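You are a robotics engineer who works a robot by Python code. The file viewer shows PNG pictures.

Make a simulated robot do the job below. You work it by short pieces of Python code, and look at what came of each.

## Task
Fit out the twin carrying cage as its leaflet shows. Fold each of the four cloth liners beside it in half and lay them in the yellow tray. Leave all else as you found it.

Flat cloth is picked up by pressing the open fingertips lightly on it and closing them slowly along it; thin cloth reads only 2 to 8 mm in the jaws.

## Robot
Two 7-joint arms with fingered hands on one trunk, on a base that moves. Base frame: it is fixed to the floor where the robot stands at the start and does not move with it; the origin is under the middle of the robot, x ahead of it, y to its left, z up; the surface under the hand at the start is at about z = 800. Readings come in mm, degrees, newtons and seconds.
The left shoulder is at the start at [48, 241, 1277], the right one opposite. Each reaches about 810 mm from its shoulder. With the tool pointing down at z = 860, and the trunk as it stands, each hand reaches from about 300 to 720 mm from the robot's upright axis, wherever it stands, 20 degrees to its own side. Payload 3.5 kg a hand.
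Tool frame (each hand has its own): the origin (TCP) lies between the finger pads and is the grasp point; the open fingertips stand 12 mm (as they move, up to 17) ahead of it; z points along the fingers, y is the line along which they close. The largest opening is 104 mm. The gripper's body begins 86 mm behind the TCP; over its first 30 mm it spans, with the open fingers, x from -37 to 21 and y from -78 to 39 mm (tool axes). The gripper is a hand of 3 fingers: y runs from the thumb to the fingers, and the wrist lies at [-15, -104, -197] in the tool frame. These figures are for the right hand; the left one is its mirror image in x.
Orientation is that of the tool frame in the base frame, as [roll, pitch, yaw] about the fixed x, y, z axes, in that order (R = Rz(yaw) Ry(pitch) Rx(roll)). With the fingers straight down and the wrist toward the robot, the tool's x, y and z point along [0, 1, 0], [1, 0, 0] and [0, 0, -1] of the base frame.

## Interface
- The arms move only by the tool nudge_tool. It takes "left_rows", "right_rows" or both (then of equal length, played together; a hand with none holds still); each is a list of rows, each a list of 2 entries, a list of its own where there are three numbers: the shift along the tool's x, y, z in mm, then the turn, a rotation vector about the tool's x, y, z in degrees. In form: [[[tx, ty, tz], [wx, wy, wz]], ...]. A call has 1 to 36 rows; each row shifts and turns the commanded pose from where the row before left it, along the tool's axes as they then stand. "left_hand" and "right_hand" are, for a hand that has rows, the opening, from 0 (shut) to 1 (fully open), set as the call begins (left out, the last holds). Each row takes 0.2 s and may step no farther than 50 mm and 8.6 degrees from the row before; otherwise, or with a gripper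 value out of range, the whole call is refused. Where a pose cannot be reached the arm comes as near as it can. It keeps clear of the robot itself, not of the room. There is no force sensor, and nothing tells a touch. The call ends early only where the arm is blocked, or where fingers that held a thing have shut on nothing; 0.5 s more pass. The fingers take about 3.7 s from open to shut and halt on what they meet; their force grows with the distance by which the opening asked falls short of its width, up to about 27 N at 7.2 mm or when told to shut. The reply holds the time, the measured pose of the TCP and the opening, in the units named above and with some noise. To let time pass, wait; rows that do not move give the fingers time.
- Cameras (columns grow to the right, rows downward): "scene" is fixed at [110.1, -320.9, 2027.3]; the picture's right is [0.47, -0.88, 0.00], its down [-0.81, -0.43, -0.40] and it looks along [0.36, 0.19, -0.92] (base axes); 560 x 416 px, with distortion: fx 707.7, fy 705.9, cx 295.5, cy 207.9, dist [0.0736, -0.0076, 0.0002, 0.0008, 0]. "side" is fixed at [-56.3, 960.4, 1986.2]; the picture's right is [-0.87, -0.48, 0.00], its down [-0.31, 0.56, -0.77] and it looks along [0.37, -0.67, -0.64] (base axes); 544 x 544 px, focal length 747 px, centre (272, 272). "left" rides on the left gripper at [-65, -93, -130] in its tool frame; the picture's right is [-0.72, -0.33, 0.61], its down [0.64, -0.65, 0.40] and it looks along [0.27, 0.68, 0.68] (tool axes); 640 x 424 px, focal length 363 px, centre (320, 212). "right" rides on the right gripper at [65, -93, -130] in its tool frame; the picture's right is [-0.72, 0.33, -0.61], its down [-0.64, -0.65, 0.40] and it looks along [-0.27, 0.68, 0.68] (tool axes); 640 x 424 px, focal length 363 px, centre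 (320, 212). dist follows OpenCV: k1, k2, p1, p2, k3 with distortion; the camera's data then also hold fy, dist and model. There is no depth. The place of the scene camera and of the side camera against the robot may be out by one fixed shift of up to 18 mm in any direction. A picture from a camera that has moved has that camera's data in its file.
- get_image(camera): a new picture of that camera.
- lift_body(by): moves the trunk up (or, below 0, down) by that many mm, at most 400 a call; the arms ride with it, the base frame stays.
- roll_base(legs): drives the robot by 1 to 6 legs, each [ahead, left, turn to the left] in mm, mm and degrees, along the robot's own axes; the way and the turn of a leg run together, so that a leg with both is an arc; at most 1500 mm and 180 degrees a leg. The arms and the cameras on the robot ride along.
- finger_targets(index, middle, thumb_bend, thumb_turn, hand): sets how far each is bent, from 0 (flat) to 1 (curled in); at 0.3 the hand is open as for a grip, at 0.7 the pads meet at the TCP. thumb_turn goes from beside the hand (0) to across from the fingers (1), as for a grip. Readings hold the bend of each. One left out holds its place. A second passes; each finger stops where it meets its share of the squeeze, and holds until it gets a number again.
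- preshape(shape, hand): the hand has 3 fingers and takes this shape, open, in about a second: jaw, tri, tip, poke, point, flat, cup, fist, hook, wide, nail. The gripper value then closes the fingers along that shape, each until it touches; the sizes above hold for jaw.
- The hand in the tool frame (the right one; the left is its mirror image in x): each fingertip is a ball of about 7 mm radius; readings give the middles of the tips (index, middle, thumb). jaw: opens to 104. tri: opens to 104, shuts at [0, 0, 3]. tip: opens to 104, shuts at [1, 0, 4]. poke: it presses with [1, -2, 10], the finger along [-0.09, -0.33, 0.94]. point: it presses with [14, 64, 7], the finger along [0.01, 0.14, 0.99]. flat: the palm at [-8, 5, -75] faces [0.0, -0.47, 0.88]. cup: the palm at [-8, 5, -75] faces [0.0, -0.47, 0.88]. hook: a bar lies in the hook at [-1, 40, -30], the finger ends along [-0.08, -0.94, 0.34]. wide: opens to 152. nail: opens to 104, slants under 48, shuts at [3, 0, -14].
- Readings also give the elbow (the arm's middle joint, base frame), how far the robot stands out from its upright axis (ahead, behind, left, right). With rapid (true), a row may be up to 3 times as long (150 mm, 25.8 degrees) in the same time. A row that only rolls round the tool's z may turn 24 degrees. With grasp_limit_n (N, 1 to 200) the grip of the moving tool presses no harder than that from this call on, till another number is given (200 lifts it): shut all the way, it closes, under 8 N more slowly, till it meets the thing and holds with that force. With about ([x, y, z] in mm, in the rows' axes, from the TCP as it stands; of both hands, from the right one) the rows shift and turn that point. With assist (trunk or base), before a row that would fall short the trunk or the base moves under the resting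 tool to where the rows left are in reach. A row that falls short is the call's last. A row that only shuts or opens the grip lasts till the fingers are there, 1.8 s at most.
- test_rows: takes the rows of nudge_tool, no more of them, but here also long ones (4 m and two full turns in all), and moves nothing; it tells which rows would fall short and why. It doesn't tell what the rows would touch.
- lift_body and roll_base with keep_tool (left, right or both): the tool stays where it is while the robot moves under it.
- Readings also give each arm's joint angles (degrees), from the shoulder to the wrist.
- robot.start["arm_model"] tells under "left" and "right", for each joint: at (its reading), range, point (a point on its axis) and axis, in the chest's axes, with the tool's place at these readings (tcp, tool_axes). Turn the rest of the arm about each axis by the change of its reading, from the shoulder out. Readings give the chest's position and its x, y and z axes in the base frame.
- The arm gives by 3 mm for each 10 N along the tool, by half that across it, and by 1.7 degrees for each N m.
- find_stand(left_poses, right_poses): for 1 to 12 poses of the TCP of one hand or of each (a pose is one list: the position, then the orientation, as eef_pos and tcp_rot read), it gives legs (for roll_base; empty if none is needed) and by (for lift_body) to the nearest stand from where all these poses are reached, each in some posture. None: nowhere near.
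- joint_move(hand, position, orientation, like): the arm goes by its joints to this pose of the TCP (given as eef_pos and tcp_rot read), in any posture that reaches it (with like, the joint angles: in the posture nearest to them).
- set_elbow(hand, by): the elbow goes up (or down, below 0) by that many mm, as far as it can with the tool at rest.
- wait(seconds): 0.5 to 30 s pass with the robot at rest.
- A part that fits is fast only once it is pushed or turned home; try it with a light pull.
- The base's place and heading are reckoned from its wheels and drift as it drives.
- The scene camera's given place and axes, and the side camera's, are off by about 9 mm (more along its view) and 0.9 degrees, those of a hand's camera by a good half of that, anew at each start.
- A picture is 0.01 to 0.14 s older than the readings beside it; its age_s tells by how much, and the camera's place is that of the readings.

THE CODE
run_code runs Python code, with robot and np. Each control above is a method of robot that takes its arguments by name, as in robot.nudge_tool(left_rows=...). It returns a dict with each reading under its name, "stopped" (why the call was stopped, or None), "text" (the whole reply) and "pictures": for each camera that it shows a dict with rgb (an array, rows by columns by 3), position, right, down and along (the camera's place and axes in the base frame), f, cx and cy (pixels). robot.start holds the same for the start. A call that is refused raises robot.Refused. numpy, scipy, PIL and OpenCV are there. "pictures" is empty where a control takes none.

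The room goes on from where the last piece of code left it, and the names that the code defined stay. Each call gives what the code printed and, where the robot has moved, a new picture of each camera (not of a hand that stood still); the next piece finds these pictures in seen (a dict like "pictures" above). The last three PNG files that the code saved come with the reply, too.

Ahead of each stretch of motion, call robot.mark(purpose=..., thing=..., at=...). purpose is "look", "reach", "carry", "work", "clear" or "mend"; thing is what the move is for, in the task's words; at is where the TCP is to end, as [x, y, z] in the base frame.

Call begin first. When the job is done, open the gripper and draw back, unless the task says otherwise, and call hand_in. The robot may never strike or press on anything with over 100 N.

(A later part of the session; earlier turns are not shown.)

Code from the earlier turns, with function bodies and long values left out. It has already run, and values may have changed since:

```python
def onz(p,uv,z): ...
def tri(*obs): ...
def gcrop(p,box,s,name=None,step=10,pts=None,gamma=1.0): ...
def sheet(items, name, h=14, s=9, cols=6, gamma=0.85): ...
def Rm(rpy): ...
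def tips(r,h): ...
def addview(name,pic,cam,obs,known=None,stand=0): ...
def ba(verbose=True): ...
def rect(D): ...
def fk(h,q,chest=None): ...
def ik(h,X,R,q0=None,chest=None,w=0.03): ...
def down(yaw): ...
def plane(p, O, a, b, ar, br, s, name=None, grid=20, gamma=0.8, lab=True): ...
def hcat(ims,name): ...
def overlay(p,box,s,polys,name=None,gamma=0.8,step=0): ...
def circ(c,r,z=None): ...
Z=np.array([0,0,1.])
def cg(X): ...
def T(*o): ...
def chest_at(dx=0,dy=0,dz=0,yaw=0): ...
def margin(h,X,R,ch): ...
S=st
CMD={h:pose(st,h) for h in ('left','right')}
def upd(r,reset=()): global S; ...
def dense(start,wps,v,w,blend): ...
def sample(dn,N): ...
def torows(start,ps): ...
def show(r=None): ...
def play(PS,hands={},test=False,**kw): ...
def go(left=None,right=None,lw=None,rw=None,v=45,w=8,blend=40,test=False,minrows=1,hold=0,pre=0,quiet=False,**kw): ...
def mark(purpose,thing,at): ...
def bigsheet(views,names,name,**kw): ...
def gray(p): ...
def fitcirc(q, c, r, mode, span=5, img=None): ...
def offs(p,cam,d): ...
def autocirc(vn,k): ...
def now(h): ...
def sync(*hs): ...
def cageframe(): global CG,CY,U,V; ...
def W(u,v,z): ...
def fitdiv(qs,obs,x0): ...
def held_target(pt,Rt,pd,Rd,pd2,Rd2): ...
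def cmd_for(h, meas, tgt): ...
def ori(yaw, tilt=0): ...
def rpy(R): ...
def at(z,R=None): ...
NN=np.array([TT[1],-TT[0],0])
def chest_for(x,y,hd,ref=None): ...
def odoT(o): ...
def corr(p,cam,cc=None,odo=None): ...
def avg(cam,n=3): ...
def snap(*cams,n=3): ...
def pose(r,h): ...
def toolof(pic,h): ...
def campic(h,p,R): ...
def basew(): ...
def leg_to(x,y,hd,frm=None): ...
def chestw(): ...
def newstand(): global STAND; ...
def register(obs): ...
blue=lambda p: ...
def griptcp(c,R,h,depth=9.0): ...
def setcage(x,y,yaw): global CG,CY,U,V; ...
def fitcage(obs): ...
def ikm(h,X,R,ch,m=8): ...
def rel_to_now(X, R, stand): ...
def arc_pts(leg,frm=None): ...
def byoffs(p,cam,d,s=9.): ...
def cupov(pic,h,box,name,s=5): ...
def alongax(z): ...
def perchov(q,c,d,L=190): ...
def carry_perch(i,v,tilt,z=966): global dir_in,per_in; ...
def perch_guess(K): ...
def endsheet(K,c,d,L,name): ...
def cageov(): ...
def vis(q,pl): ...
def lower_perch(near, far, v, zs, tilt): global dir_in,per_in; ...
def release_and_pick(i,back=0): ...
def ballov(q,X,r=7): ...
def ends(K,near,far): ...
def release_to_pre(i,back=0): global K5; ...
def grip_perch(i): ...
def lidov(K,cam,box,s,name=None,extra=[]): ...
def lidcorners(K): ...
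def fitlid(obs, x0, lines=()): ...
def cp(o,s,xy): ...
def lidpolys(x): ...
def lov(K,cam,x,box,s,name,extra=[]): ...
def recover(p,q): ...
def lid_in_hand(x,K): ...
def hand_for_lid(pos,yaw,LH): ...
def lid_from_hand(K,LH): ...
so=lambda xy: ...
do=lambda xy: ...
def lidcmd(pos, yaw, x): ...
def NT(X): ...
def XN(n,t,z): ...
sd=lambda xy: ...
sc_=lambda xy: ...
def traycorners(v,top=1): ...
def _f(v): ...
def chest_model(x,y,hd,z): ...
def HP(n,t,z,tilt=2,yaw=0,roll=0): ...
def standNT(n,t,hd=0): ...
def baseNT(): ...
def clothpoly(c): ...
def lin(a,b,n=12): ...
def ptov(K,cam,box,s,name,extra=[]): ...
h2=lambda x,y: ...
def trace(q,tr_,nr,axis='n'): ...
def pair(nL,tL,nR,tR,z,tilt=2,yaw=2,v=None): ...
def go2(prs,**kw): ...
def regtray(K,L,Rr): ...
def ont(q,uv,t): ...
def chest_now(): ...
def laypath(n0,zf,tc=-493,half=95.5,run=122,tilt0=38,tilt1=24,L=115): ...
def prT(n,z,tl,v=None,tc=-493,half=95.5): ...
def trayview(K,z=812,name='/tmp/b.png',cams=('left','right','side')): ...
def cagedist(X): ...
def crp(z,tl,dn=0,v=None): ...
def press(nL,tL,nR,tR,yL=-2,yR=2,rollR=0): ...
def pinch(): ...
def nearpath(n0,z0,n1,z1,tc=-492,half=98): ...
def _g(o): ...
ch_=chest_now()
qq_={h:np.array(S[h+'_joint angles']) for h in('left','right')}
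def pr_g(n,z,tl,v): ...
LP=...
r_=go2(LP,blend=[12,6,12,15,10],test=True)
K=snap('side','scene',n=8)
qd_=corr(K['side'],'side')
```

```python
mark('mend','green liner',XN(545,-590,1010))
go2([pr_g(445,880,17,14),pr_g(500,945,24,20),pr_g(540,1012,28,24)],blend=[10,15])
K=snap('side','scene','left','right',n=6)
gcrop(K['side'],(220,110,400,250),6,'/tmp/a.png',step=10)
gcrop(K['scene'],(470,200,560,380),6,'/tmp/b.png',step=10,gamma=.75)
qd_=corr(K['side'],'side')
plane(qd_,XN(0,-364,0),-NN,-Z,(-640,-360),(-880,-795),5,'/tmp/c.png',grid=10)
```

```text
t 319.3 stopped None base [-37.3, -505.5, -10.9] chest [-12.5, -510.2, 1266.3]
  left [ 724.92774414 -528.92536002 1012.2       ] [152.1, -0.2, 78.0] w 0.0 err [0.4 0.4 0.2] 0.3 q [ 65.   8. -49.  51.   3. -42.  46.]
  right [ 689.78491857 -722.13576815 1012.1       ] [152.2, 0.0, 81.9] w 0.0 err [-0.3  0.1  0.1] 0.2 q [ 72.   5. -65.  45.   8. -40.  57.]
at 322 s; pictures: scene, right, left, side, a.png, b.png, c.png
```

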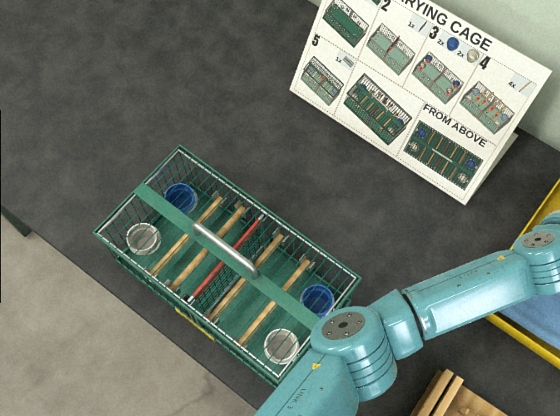

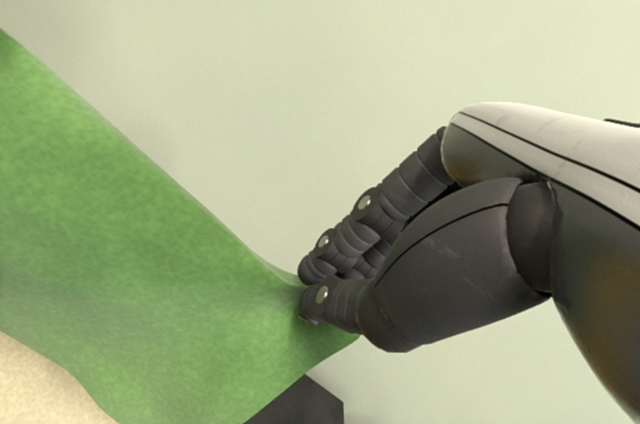

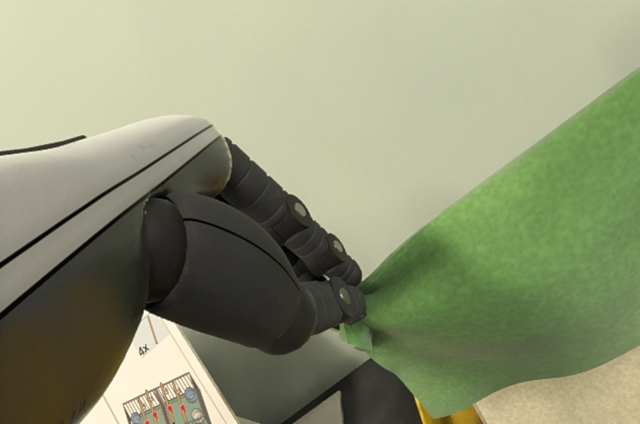

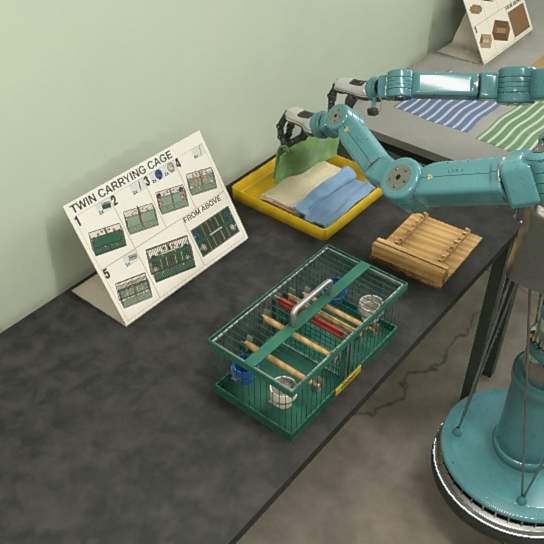

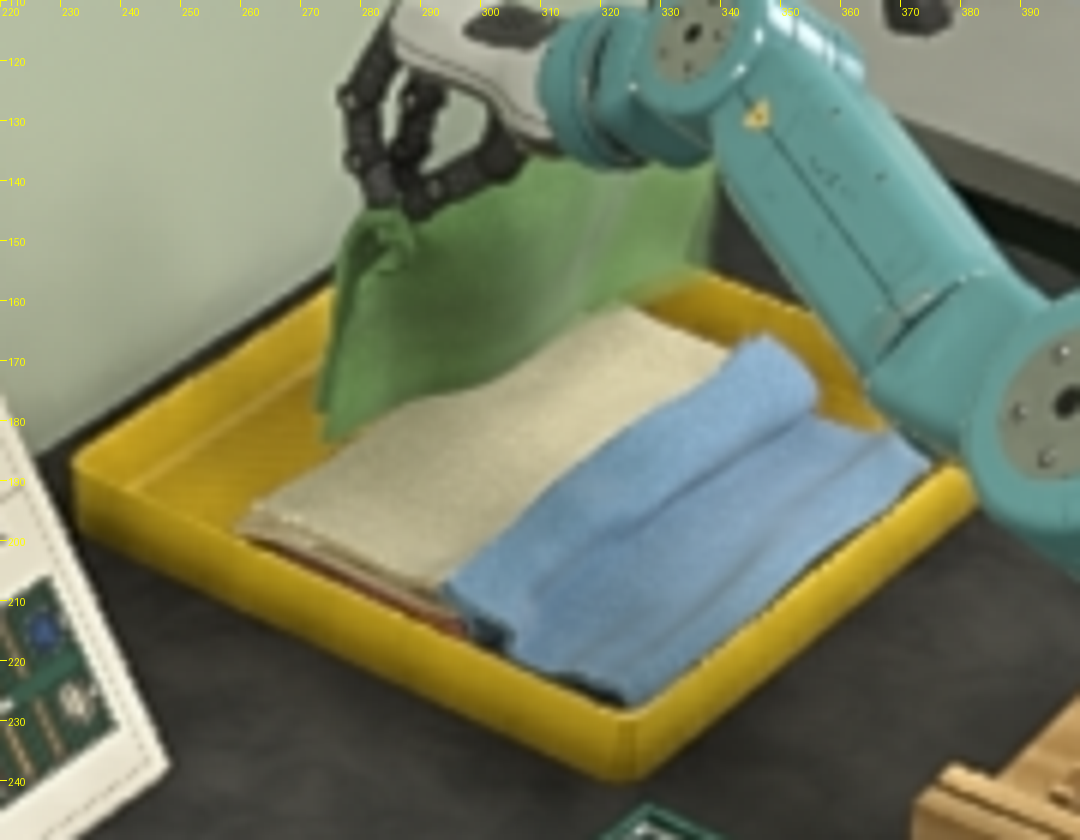

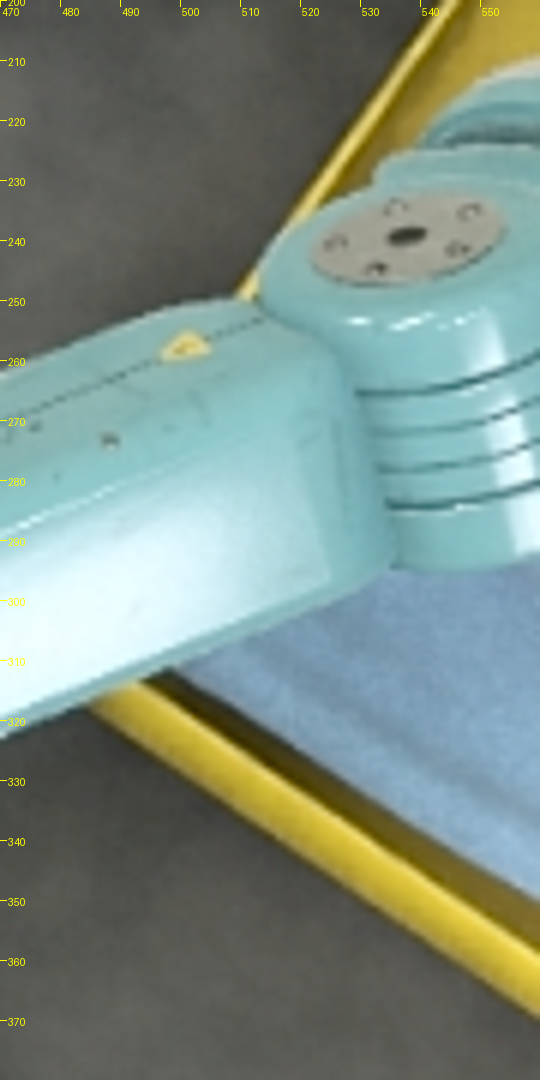

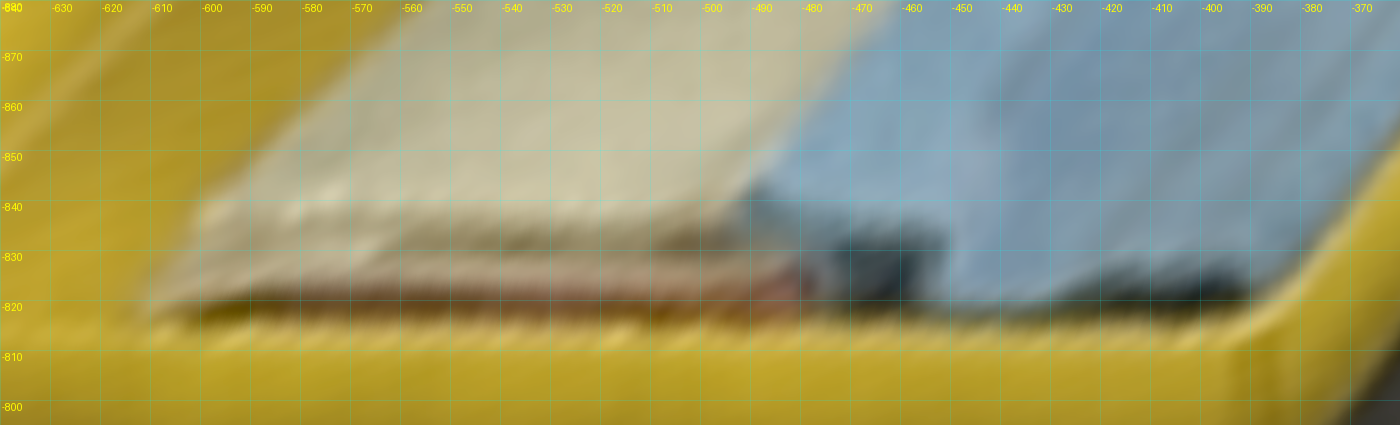

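```python
qd_=corr(K['side'],'side')
for xy,t_ in (((765,336),-612),((815,405),-612),((925,462),-612),((620,308),-618),((727,350),-618)): print(xy,ont(qd_,cp((220,110),6,xy),t_).round(0))
for xy in ((328,443),(319,412)): print('green corner',ont(qd_,cp((220,110),6,xy),-368).round(0))
mark('carry','green liner',XN(520,-590,858))
upd(robot.set_elbow(hand='left',by=60)); sync(); print(S['left_elbow'],S['left_joint angles'],S['stopped'])
assert S['left_joint angles'][2]<-75
upd(robot.lift_body(by=-138,keep_tool='both')); sync(); show(); print(NT(np.array(S['left_elbow'])),NT(np.array(S['right_elbow'])))
ch_=chest_now()
LP=[pr_g(630,978,38,30),pr_g(638,953,38,12),pr_g(620,938,36,10),pr_g(582,908,32,14),pr_g(538,872,26,14),pr_g(520,857,24,10)]
qq_={h:np.array(S[h+'_joint angles']) for h in('left','right')}
for pr_ in LP:
    o_=[]
    for i_,h in enumerate(('left','right')):
        q_,e_=ik(h,pr_[i_][0],pr_[i_][1],q0=qq_[h],chest=ch_,w=0.01); qq_[h]=q_; pts_=fk(h,q_,ch_)[2]
        o_.append('%s err %.0f q4 %.0f elbow %s dcage %.0f'%(h,e_,q_[3],NT(pts_[3]).round(0),min(cagedist(p_) for p_ in lin(pts_[3],pts_[5]))))
    print(NT(pr_[0][0]).round(0),o_)
go2(LP,blend=[12,6,12,15,10],test=True)
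```

```text
(765, 336) [ 490. -612.  848.]
(815, 405) [ 459. -612.  822.]
(925, 462) [ 397. -612.  815.]
(620, 308) [ 578. -618.  827.]
(727, 350) [ 515. -618.  828.]
green corner [ 559. -368.  885.]
green corner [ 564. -368.  899.]
[345.0, -290.0, 1188.0] [80.0, 13.6, -87.2, 51.6, 17.4, -38.8, 73.1] None
t 326.1 stopped None base [-37.3, -505.5, -10.9] chest [27.4, -517.7, 1130.0]
  left [ 724.42768497 -528.72550799 1012.2       ] [152.1, -0.2, 78.0] w 0.0 err [ 0.2  0.1 -0.8] 0.1 q [ 99.  24. -83.  76.  30. -58.  66.]
  right [ 689.88474101 -721.53573859 1012.7       ] [152.2, 0.0, 81.9] w 0.0 err [ 0.1 -0.   0.3] 0.1 q [ 86.  14. -60.  72.  18. -64.  51.]
[ 162.80327515 -172.4324509  1116.        ] [ 159.44441995 -797.71855989 1059.        ]
[ 630. -394.  978.] ['left err 0 q4 40 elbow [ 176. -249. 1089.] dcage 158', 'right err 0 q4 30 elbow [ 167. -716. 1073.] dcage 491']
[ 638. -394.  953.] ['left err 0 q4 29 elbow [ 174. -275. 1078.] dcage 164', 'right err 3 q4 11 elbow [ 162. -676. 1083.] dcage 484']
[ 620. -394.  938.] ['left err 0 q4 42 elbow [ 173. -245. 1071.] dcage 140', 'right err 0 q4 33 elbow [ 163. -722. 1054.] dcage 481']
[ 582. -394.  908.] ['left err 0 q4 58 elbow [ 166. -208. 1058.] dcage 112', 'right err 0 q4 52 elbow [ 154. -763. 1024.] dcage 469']
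[ 538. -394.  872.] ['left err 0 q4 69 elbow [ 157. -183. 1048.] dcage 96', 'right err 0 q4 65 elbow [ 142. -790. 1002.] dcage 458']
[ 520. -394.  857.] ['left err 0 q4 73 elbow [ 153. -175. 1043.] dcage 89', 'right err 0 q4 69 elbow [ 137. -798.  994.] dcage 454']
19 rows: every row is in reach
left fingertips at the last pose, as now bent (base frame): [[707.0, -536.0, 854.0], [710.0, -520.0, 854.0], [696.0, -528.0, 850.0]]
right fingertips at the last pose, as now bent (base frame): [[674.0, -716.0, 854.0], [670.0, -732.0, 853.0], [660.0, -721.0, 849.0]]
at 326 s; pictures: scene, side
```

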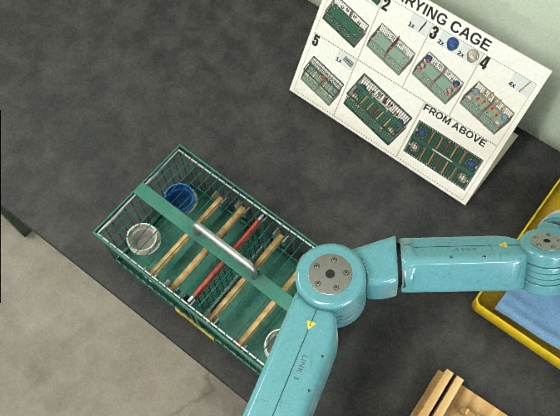

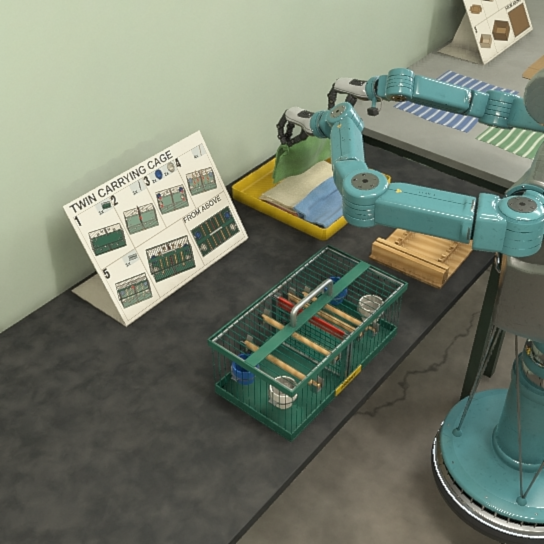

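```python
go2([pr_g(622,982,37,28),pr_g(630,957,38,12)],blend=[12])
K=snap('side','left','right',n=3)
gcrop(K['side'],(220,110,400,250),6,'/tmp/a.png',step=10)
qd_=corr(K['side'],'side')
plane(qd_,XN(0,-366,0),-NN,-Z,(-700,-440),(-980,-795),5,'/tmp/c.png',grid=10)
```

```text
t 328.3 stopped None base [-37.3, -505.5, -10.9] chest [27.1, -517.9, 1130.0]
  left [ 813.43285978 -546.19916982  955.4       ] [142.1, 0.1, 77.8] w 0.0 err [ 0.4 -1.1 -1.6] 0.2 q [ 91.   7. -82.  37.  11. -30.  72.]
  right [ 778.58982705 -738.7094892   956.7       ] [141.7, 0.2, 81.9] w 0.0 err [-0.1 -0.7 -0.3] 0.4 q [ 87.  -3. -60.  27.  -0. -27.  59.]
at 329 s; pictures: scene, right, left, side, a.png, c.png
```

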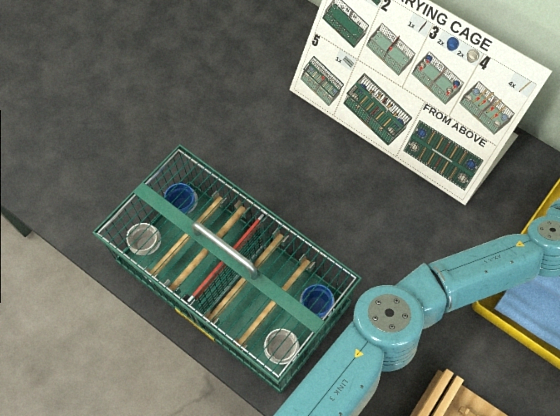

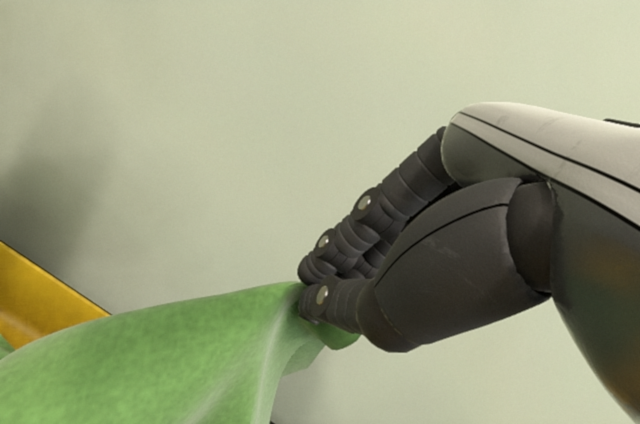

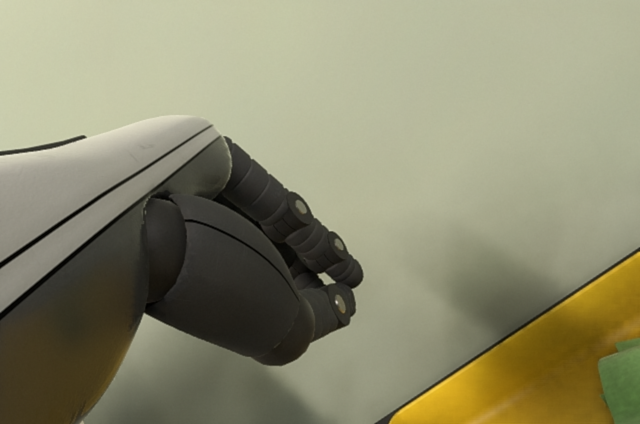

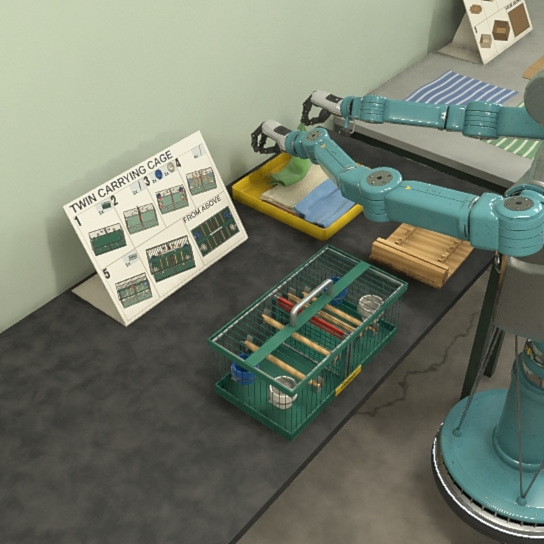

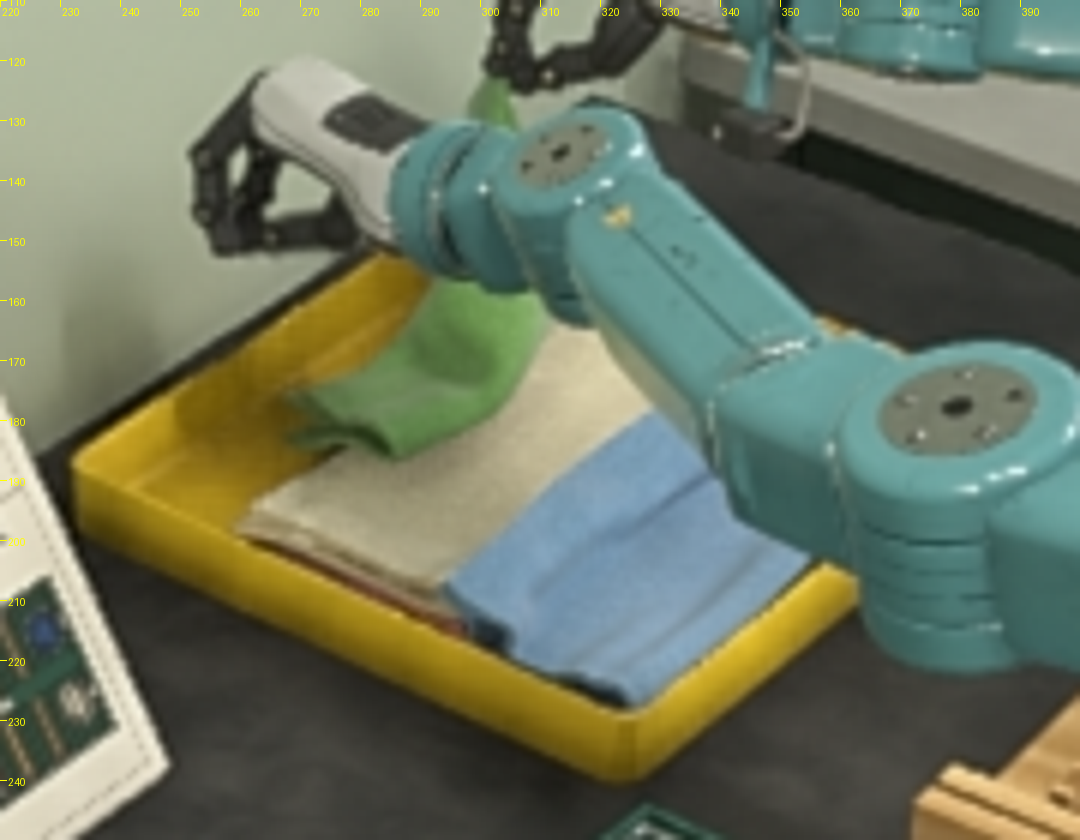

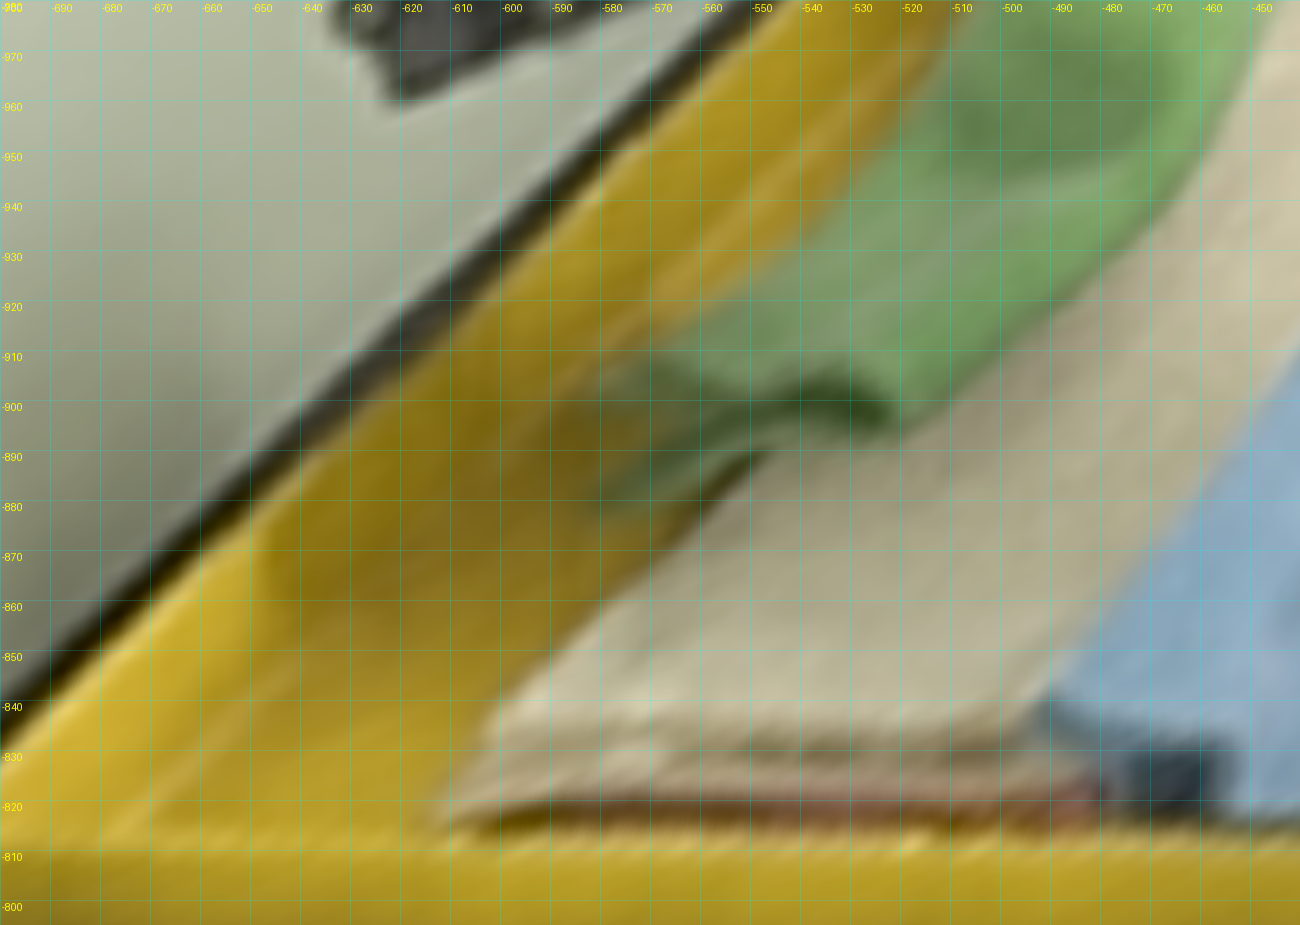

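```python
K=snap('side','scene','left','right',n=4)
gcrop(K['side'],(255,145,325,195),16,'/tmp/a.png',step=5,gamma=.7)
hcat([gcrop(K['left'],(520,300,640,424),5,None,gamma=.7),gcrop(K['right'],(0,230,380,424),3,None,gamma=.7)],'/tmp/b.png')
print(S['text'])
```

```text
time: 328.3
left_eef_pos: [811.7, -548.3, 955.4]
left_tcp_rot: [142.1, 0.1, 77.8]
left_width: 0.0
left_shape: jaw
left_bend: [0.7, 0.73, 0.71, 1.0]
left_fingertips: [[-7.3, 2.7, 4.3], [10.7, -1.8, 1.2], [1.1, -2.3, -0.1]]
left_joint angles: [90.6, 6.9, -81.7, 36.6, 11.2, -29.6, 71.8]
left_elbow: [386.0, -333.0, 1074.0]
right_eef_pos: [776.8, -740.8, 956.7]
right_tcp_rot: [141.7, 0.2, 81.9]
right_width: 0.0
right_shape: jaw
right_bend: [0.7, 0.71, 0.68, 1.0]
right_fingertips: [[5.4, 2.0, 4.5], [-10.2, 1.4, 3.8], [-1.3, -9.5, 3.5]]
right_joint angles: [86.6, -2.6, -60.1, 27.0, -0.1, -27.0, 59.3]
right_elbow: [297.0, -775.0, 1064.0]
left joints allow a turn about the tool's z of: [20.0, -30.0]
right joints allow a turn about the tool's z of: [10.0, -10.0]
trunk travel left (down, up): [-223.0, 531.0]
robot x, y, heading: [-37.3, -505.5, -10.9]
stands out: [870.0, 240.0, 320.0, 300.0]
chest position: [27.1, -517.9, 1130.0]
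chest axes: [[0.9632, -0.1835, -0.1963], [0.1872, 0.9823, 0.0001], [0.1928, -0.0369, 0.9805]]
at 329 s; pictures: a.png, b.png
```

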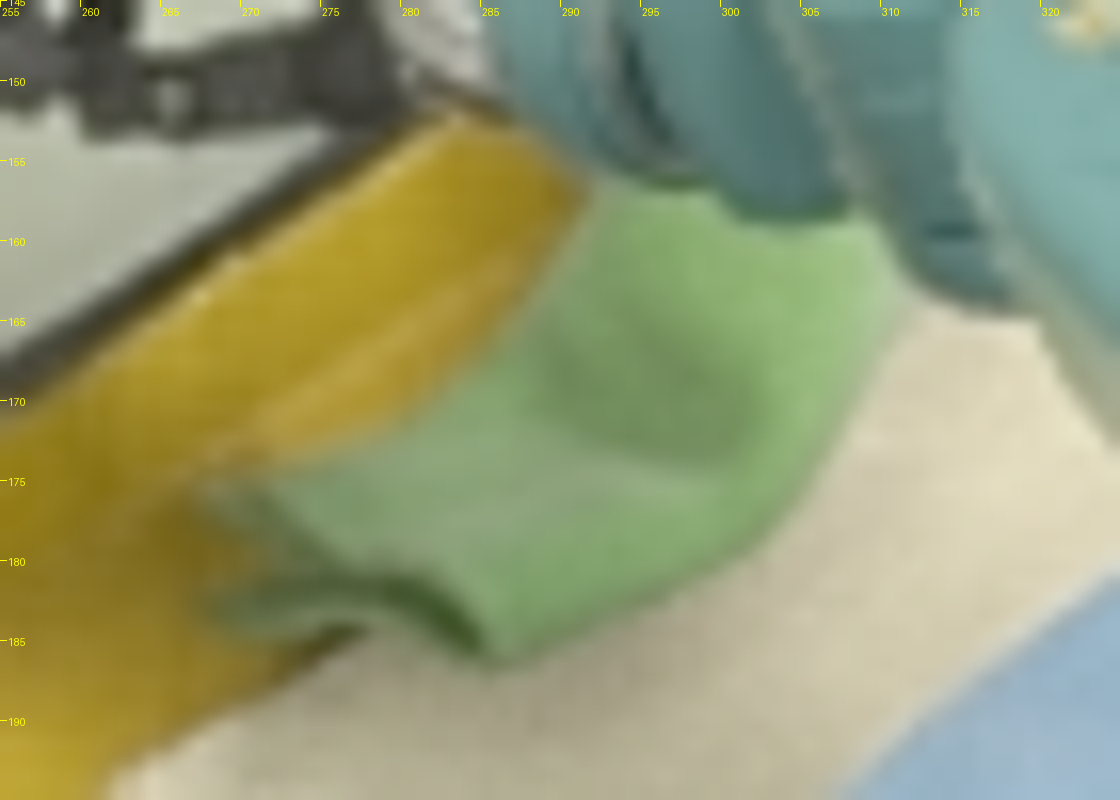

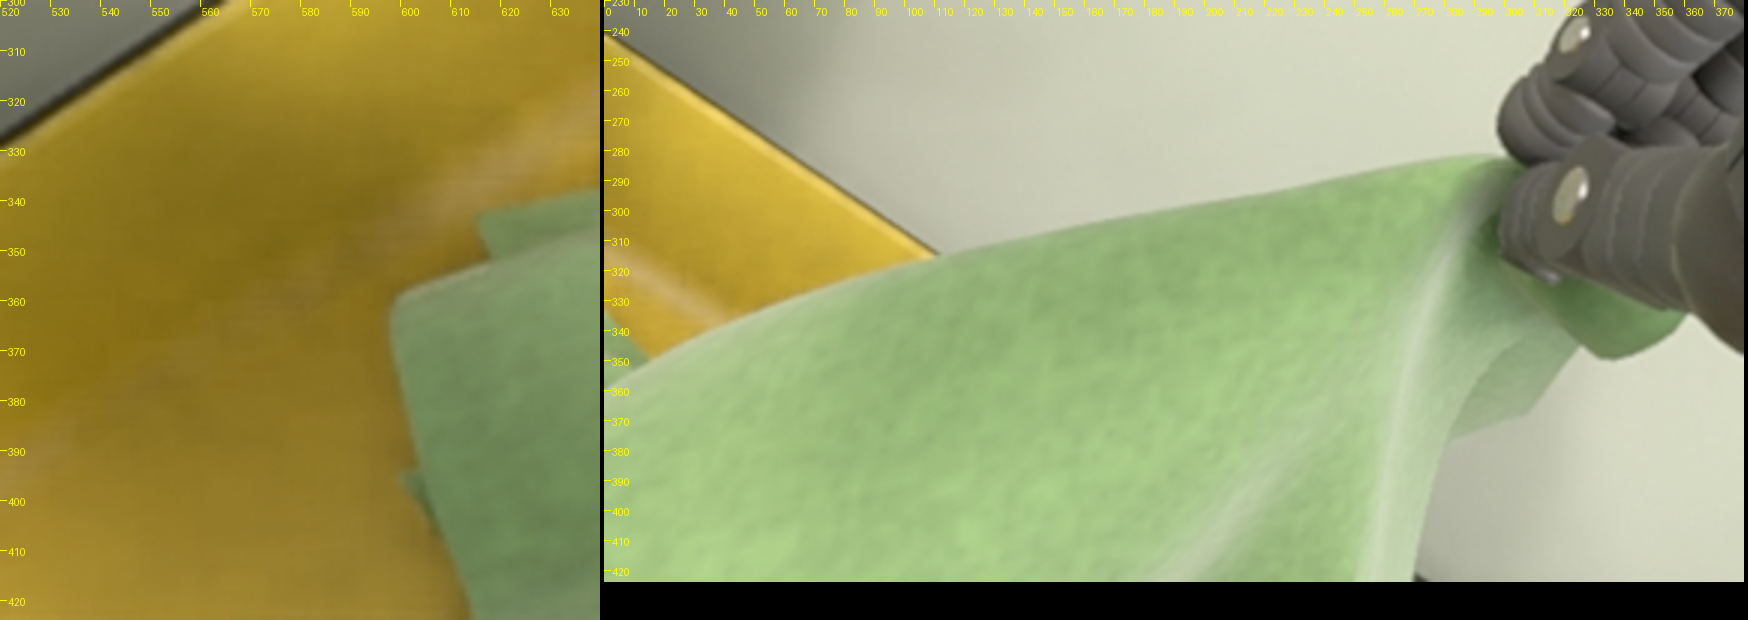

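```python
mark('mend','green liner',XN(420,-560,1150))
wr_=[HP(622,-572,1010,38,2)+(16,),HP(600,-545,1075,36,2)+(18,)]
wl_=[HP(570,-350,985,32,-6,-8),HP(490,-315,1000,24,-8,-20)]
r_=go(left=wl_,right=wr_,blend=[20],test=True)
assert r_['text'].startswith('every row')
go(left=wl_,right=wr_,blend=[20],lw=56)
upd(robot.lift_body(by=136)); sync(); show(); print(S['stopped'],[NT(CMD[h][0]).round(0) for h in('left','right')],S['left_elbow'],S['right_elbow'])
K=snap('side','scene','left','right',n=2)
gcrop(K['side'],(200,20,420,250),4,'/tmp/a.png',step=10)
```

```text
9 rows: every row is in reach
left fingertips at the last pose, as now bent (base frame): [[690.0, -453.0, 999.0], [696.0, -436.0, 992.0], [683.0, -443.0, 996.0]]
right fingertips at the last pose, as now bent (base frame): [[760.0, -685.0, 1073.0], [757.0, -701.0, 1072.0], [749.0, -691.0, 1066.0]]
t 331.3 stopped None base [-37.2, -505.5, -10.9] chest [28.1, -517.9, 1127.8]
  left [ 689.70226645 -442.83578038  998.1       ] [153.1, 19.8, 71.2] w 55.8 err [ 0.6 -0.1 -1.9] 0.2 q [ 94.  48. -81.  92.  45. -38.  67.]
  right [ 757.07512047 -689.01585379 1075.2       ] [143.9, 0.1, 81.8] w 0.0 err [ 0.  -0.5  0.2] 0.2 q [ 96.  -1. -60.  43.  14. -49.  50.]
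t 332.8 stopped None base [-37.2, -505.5, -10.9] chest [8.1, -514.1, 1190.2]
  left [ 690.6023256  -443.03551404 1058.1       ] [153.3, 19.9, 71.2] w 55.8 err [ 0.4  0.2 -1.6] 0.2 q [ 93.  45. -84.  85.  48. -34.  64.]
  right [ 757.67512045 -689.01567623 1134.2       ] [143.9, 0.2, 81.9] w 0.0 err [ 0.8 -0.5 -1.4] 0.2 q [ 97.  -9. -61.  23.  18. -38.  46.]
None [array([ 491., -315., 1060.]), array([ 600., -545., 1136.])] [336.0, -134.0, 1168.0] [284.0, -740.0, 1196.0]
at 334 s; pictures: scene, right, left, side, a.png
```

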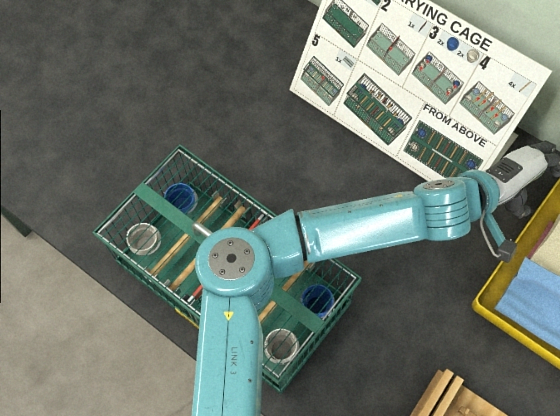

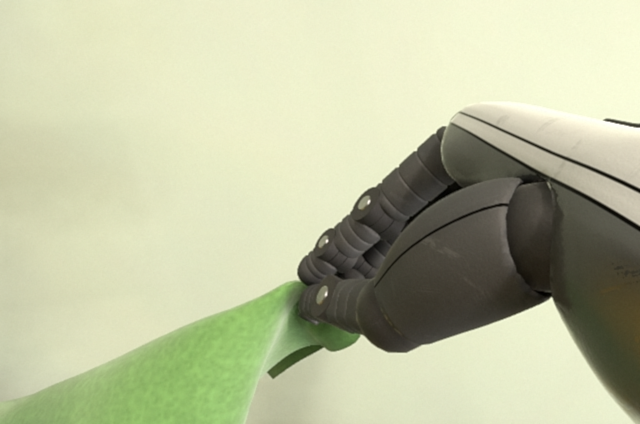

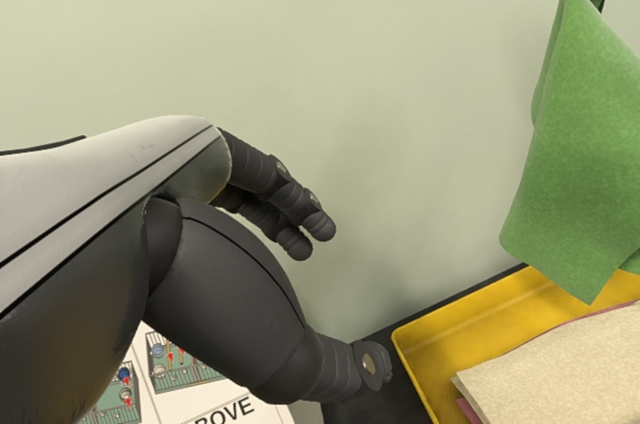

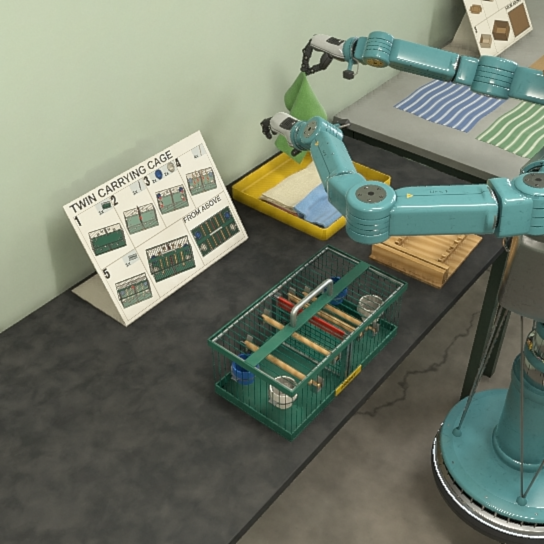

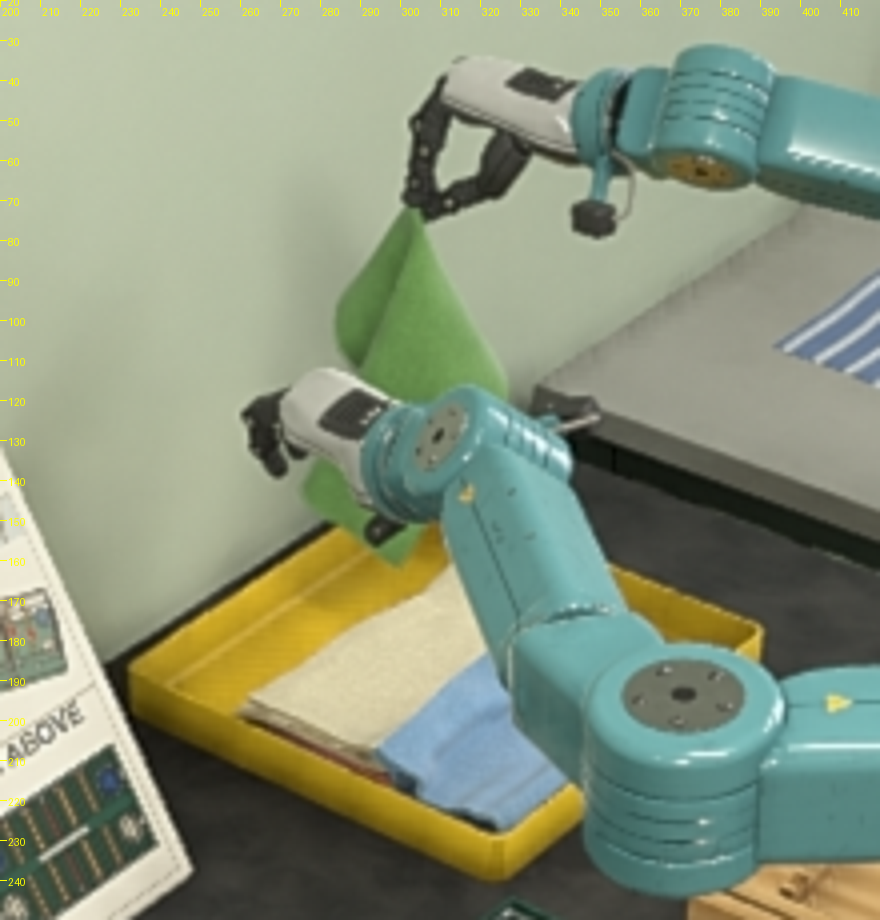

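```python
K=snap('side','left',n=3)
ql6=corr(K['left'],'left'); qd_=corr(K['side'],'side')
hcat([gcrop(K['left'],(460,0,640,320),3,None,step=20,gamma=.7),gcrop(K['side'],(260,60,340,170),8.7,None,step=10,gamma=.7)],'/tmp/a.png')
Pp=CMD['right'][0]+CMD['right'][1]@np.array([0,-4,4.])
for nm_,a_,b_ in (('crest',(500,240),(275.3,142.5)),('corner',(590,304),(300.3,161.5))):
    X_,e_=tri((ql6,a_),(qd_,b_)); print(nm_,NT(X_).round(0),e_,np.linalg.norm(X_-Pp).round(0))
print(NT(Pp))
```

```text
crest [ 631. -462.  939.] [array([-0.9, -2.3]), array([0.3, 0.8])] 211.0
corner [ 563. -486.  896.] [array([-0.6, -0.5]), array([0.2, 0.2])] 245.0
[ 598.93848637 -545.0625513  1130.03769884]
at 336 s; pictures: a.png
```

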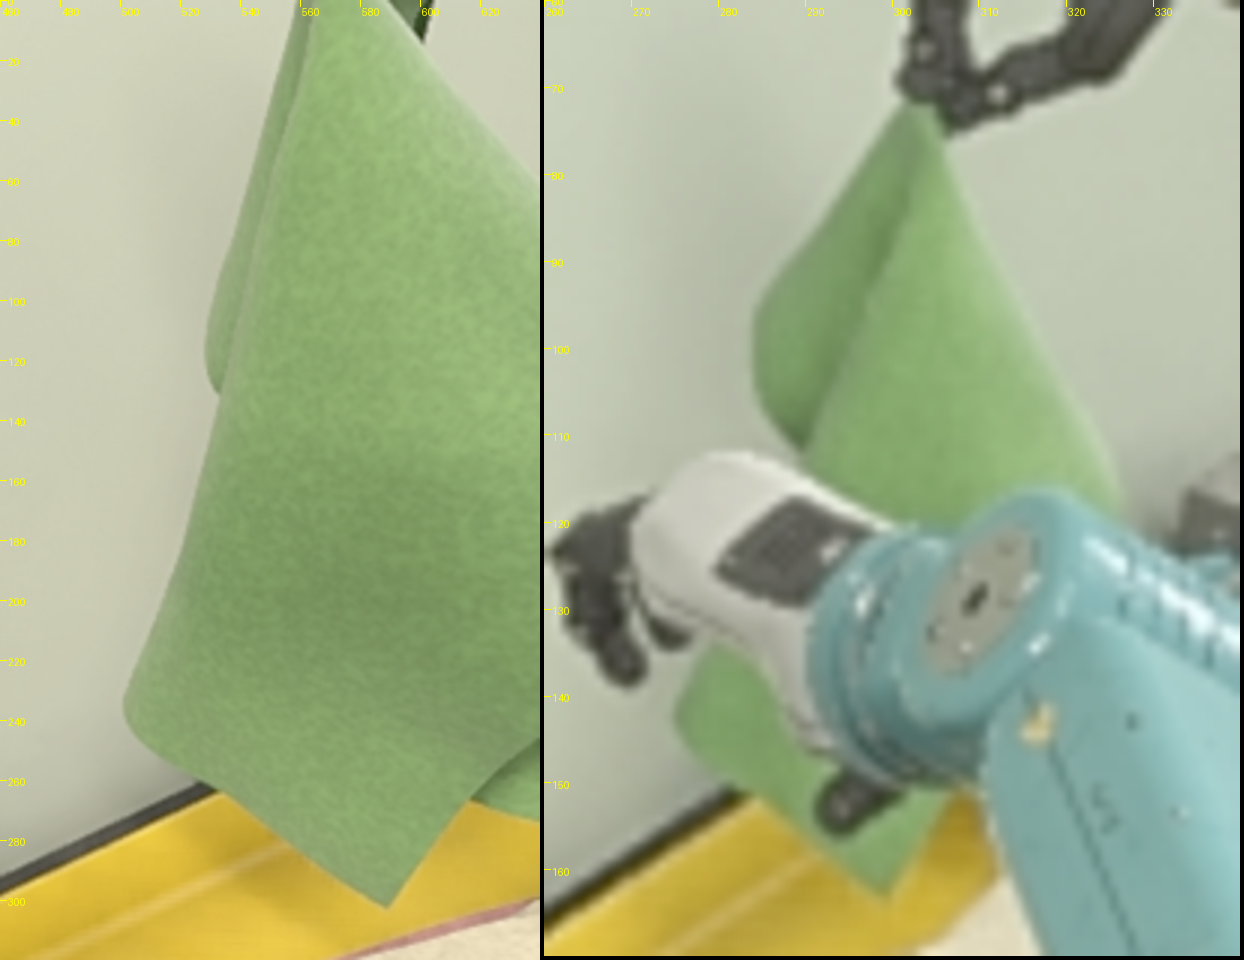

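```python
ch_=chest_now()
for n_,z_,tl_ in ((470,1118,0),(450,1118,0),(430,1118,0),(450,1118,8)):
    X_,R_=HP(n_,-570,z_,tl_,2); q_,e_=ik('right',X_,R_,chest=ch_,w=0.01); print((n_,z_,tl_),round(e_,1),q_.round(0))
for ph_,tl_ in ((-70,10),(-60,10),(-80,0)):
    X_,R_=HP(450,-490,945,tl_,0,ph_); q_,e_=ik('left',X_,R_,chest=ch_,w=0.01); pts_=fk('left',q_,ch_)[2]
    print(ph_,tl_,round(e_,1),q_.round(0),NT(pts_[3]).round(0),NT(pts_[5]).round(0),min(cagedist(p_) for p_ in lin(pts_[3],pts_[5])).round(0))
go(left=[HP(400,-340,1020,14,-6,-40)],right=[HP(460,-570,1120,0,2)],test=True)
```

```text
(470, 1118, 0) 0.0 [ 98.   2. -54.  48.  42. -86.  33.]
(450, 1118, 0) 0.0 [ 96.   5. -56.  58.  44. -89.  38.]
(430, 1118, 0) 0.0 [ 95.   9. -57.  67.  45. -93.  42.]
(450, 1118, 8) 0.0 [ 94.  11. -59.  71.  40. -86.  45.]
-70 10 0.0 [ 62.  27. -67.  73.  54.  -9.  80.] [  91. -153. 1030.] [ 313. -319.  991.] 72.0
-60 10 0.0 [ 65.  27. -68.  77.  43. -19.  85.] [  98. -152. 1042.] [ 313. -330. 1020.] 87.0
-80 0 0.0 [  81.   23. -106.   56.   48.   25.  120.] [ 130. -171. 1095.] [ 346. -293.  964.] 98.0
7 rows: every row is in reach
left fingertips at the last pose, as now bent (base frame): [[627.0, -464.0, 1030.0], [632.0, -451.0, 1019.0], [560.0, -452.0, 1009.0]]
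right fingertips at the last pose, as now bent (base frame): [[616.0, -685.0, 1116.0], [613.0, -701.0, 1116.0], [603.0, -691.0, 1117.0]]
at 336 s; pictures: scene, side
```

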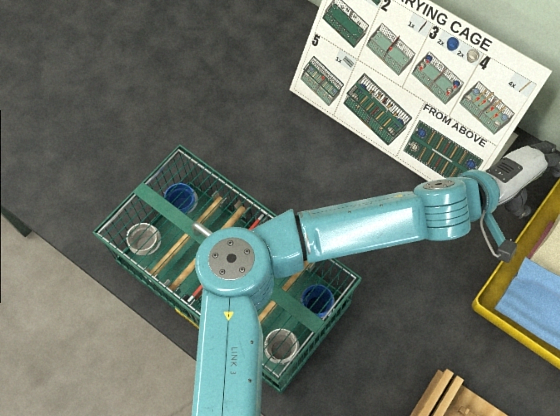

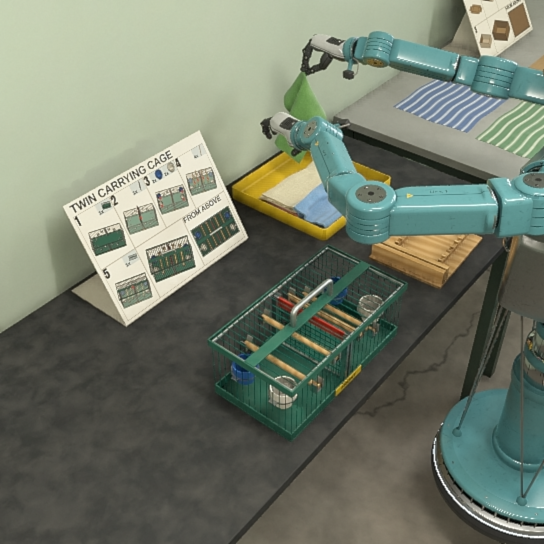

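```python
def handledist(X):
    c_=cg(X); return np.linalg.norm([c_[0],max(abs(c_[1])-60,0),max(c_[2]-1002,0)])
def armcheck(h,X,R):
    ch_=chest_now(); q_,e_=ik(h,X,R,chest=ch_,w=0.01); pts_=fk(h,q_,ch_)[2]; seg=np.concatenate([lin(pts_[1],pts_[3]),lin(pts_[3],pts_[5])])
    print(h,'err %.0f'%e_,q_.round(0),'elbow',NT(pts_[3]).round(0),'wrist',NT(pts_[5]).round(0),'cage %.0f handle %.0f'%(min(map(cagedist,seg)),min(map(handledist,seg))))
    return min(map(cagedist,seg)),min(map(handledist,seg))
pre_=HP(455,-372,990,8,0,-58)
d1_,d2_=armcheck('left',*pre_)
assert d1_>90 and d2_>90
go(left=[pre_+(20,)],right=[HP(460,-575,1138,0,2)+(18,)],w=4)
upd(robot.wait(seconds=1.0))
K=snap('side','left','right',n=2)
ql6=corr(K['left'],'left'); qd_=corr(K['side'],'side')
gcrop(K['side'],(270,40,410,220),6,'/tmp/a.png',step=10,gamma=.7)
gcrop(K['left'],(0,0,640,424),2,'/tmp/b.png',step=20,gamma=.7)
print(NT(np.array(S['left_elbow'])))
```

```text
left err 0 [ 72.  43. -69.  79.  88. -21.  47.] elbow [  77.  -80. 1090.] wrist [ 324. -211. 1073.] cage 125 handle 113
t 339.2 stopped None base [-37.3, -505.5, -10.9] chest [7.6, -514.1, 1189.3]
  left [ 644.11718312 -493.2492724   990.7       ] [172.2, 58.2, 80.1] w 55.8 err [-0.5 -0.5  0.7] 0.2 q [ 78.  44. -79.  79.  94. -17.  47.]
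  right [ 613.97666555 -694.25820056 1137.9       ] [-179.9, 0.1, 82.0] w 0.0 err [ 0.  -0.8 -0.1] 0.2 q [102.   5. -60.  51.  50. -86.  36.]
[  79.86497045  -77.51017947 1109.        ]
at 341 s; pictures: scene, right, left, side, a.png, b.png
```

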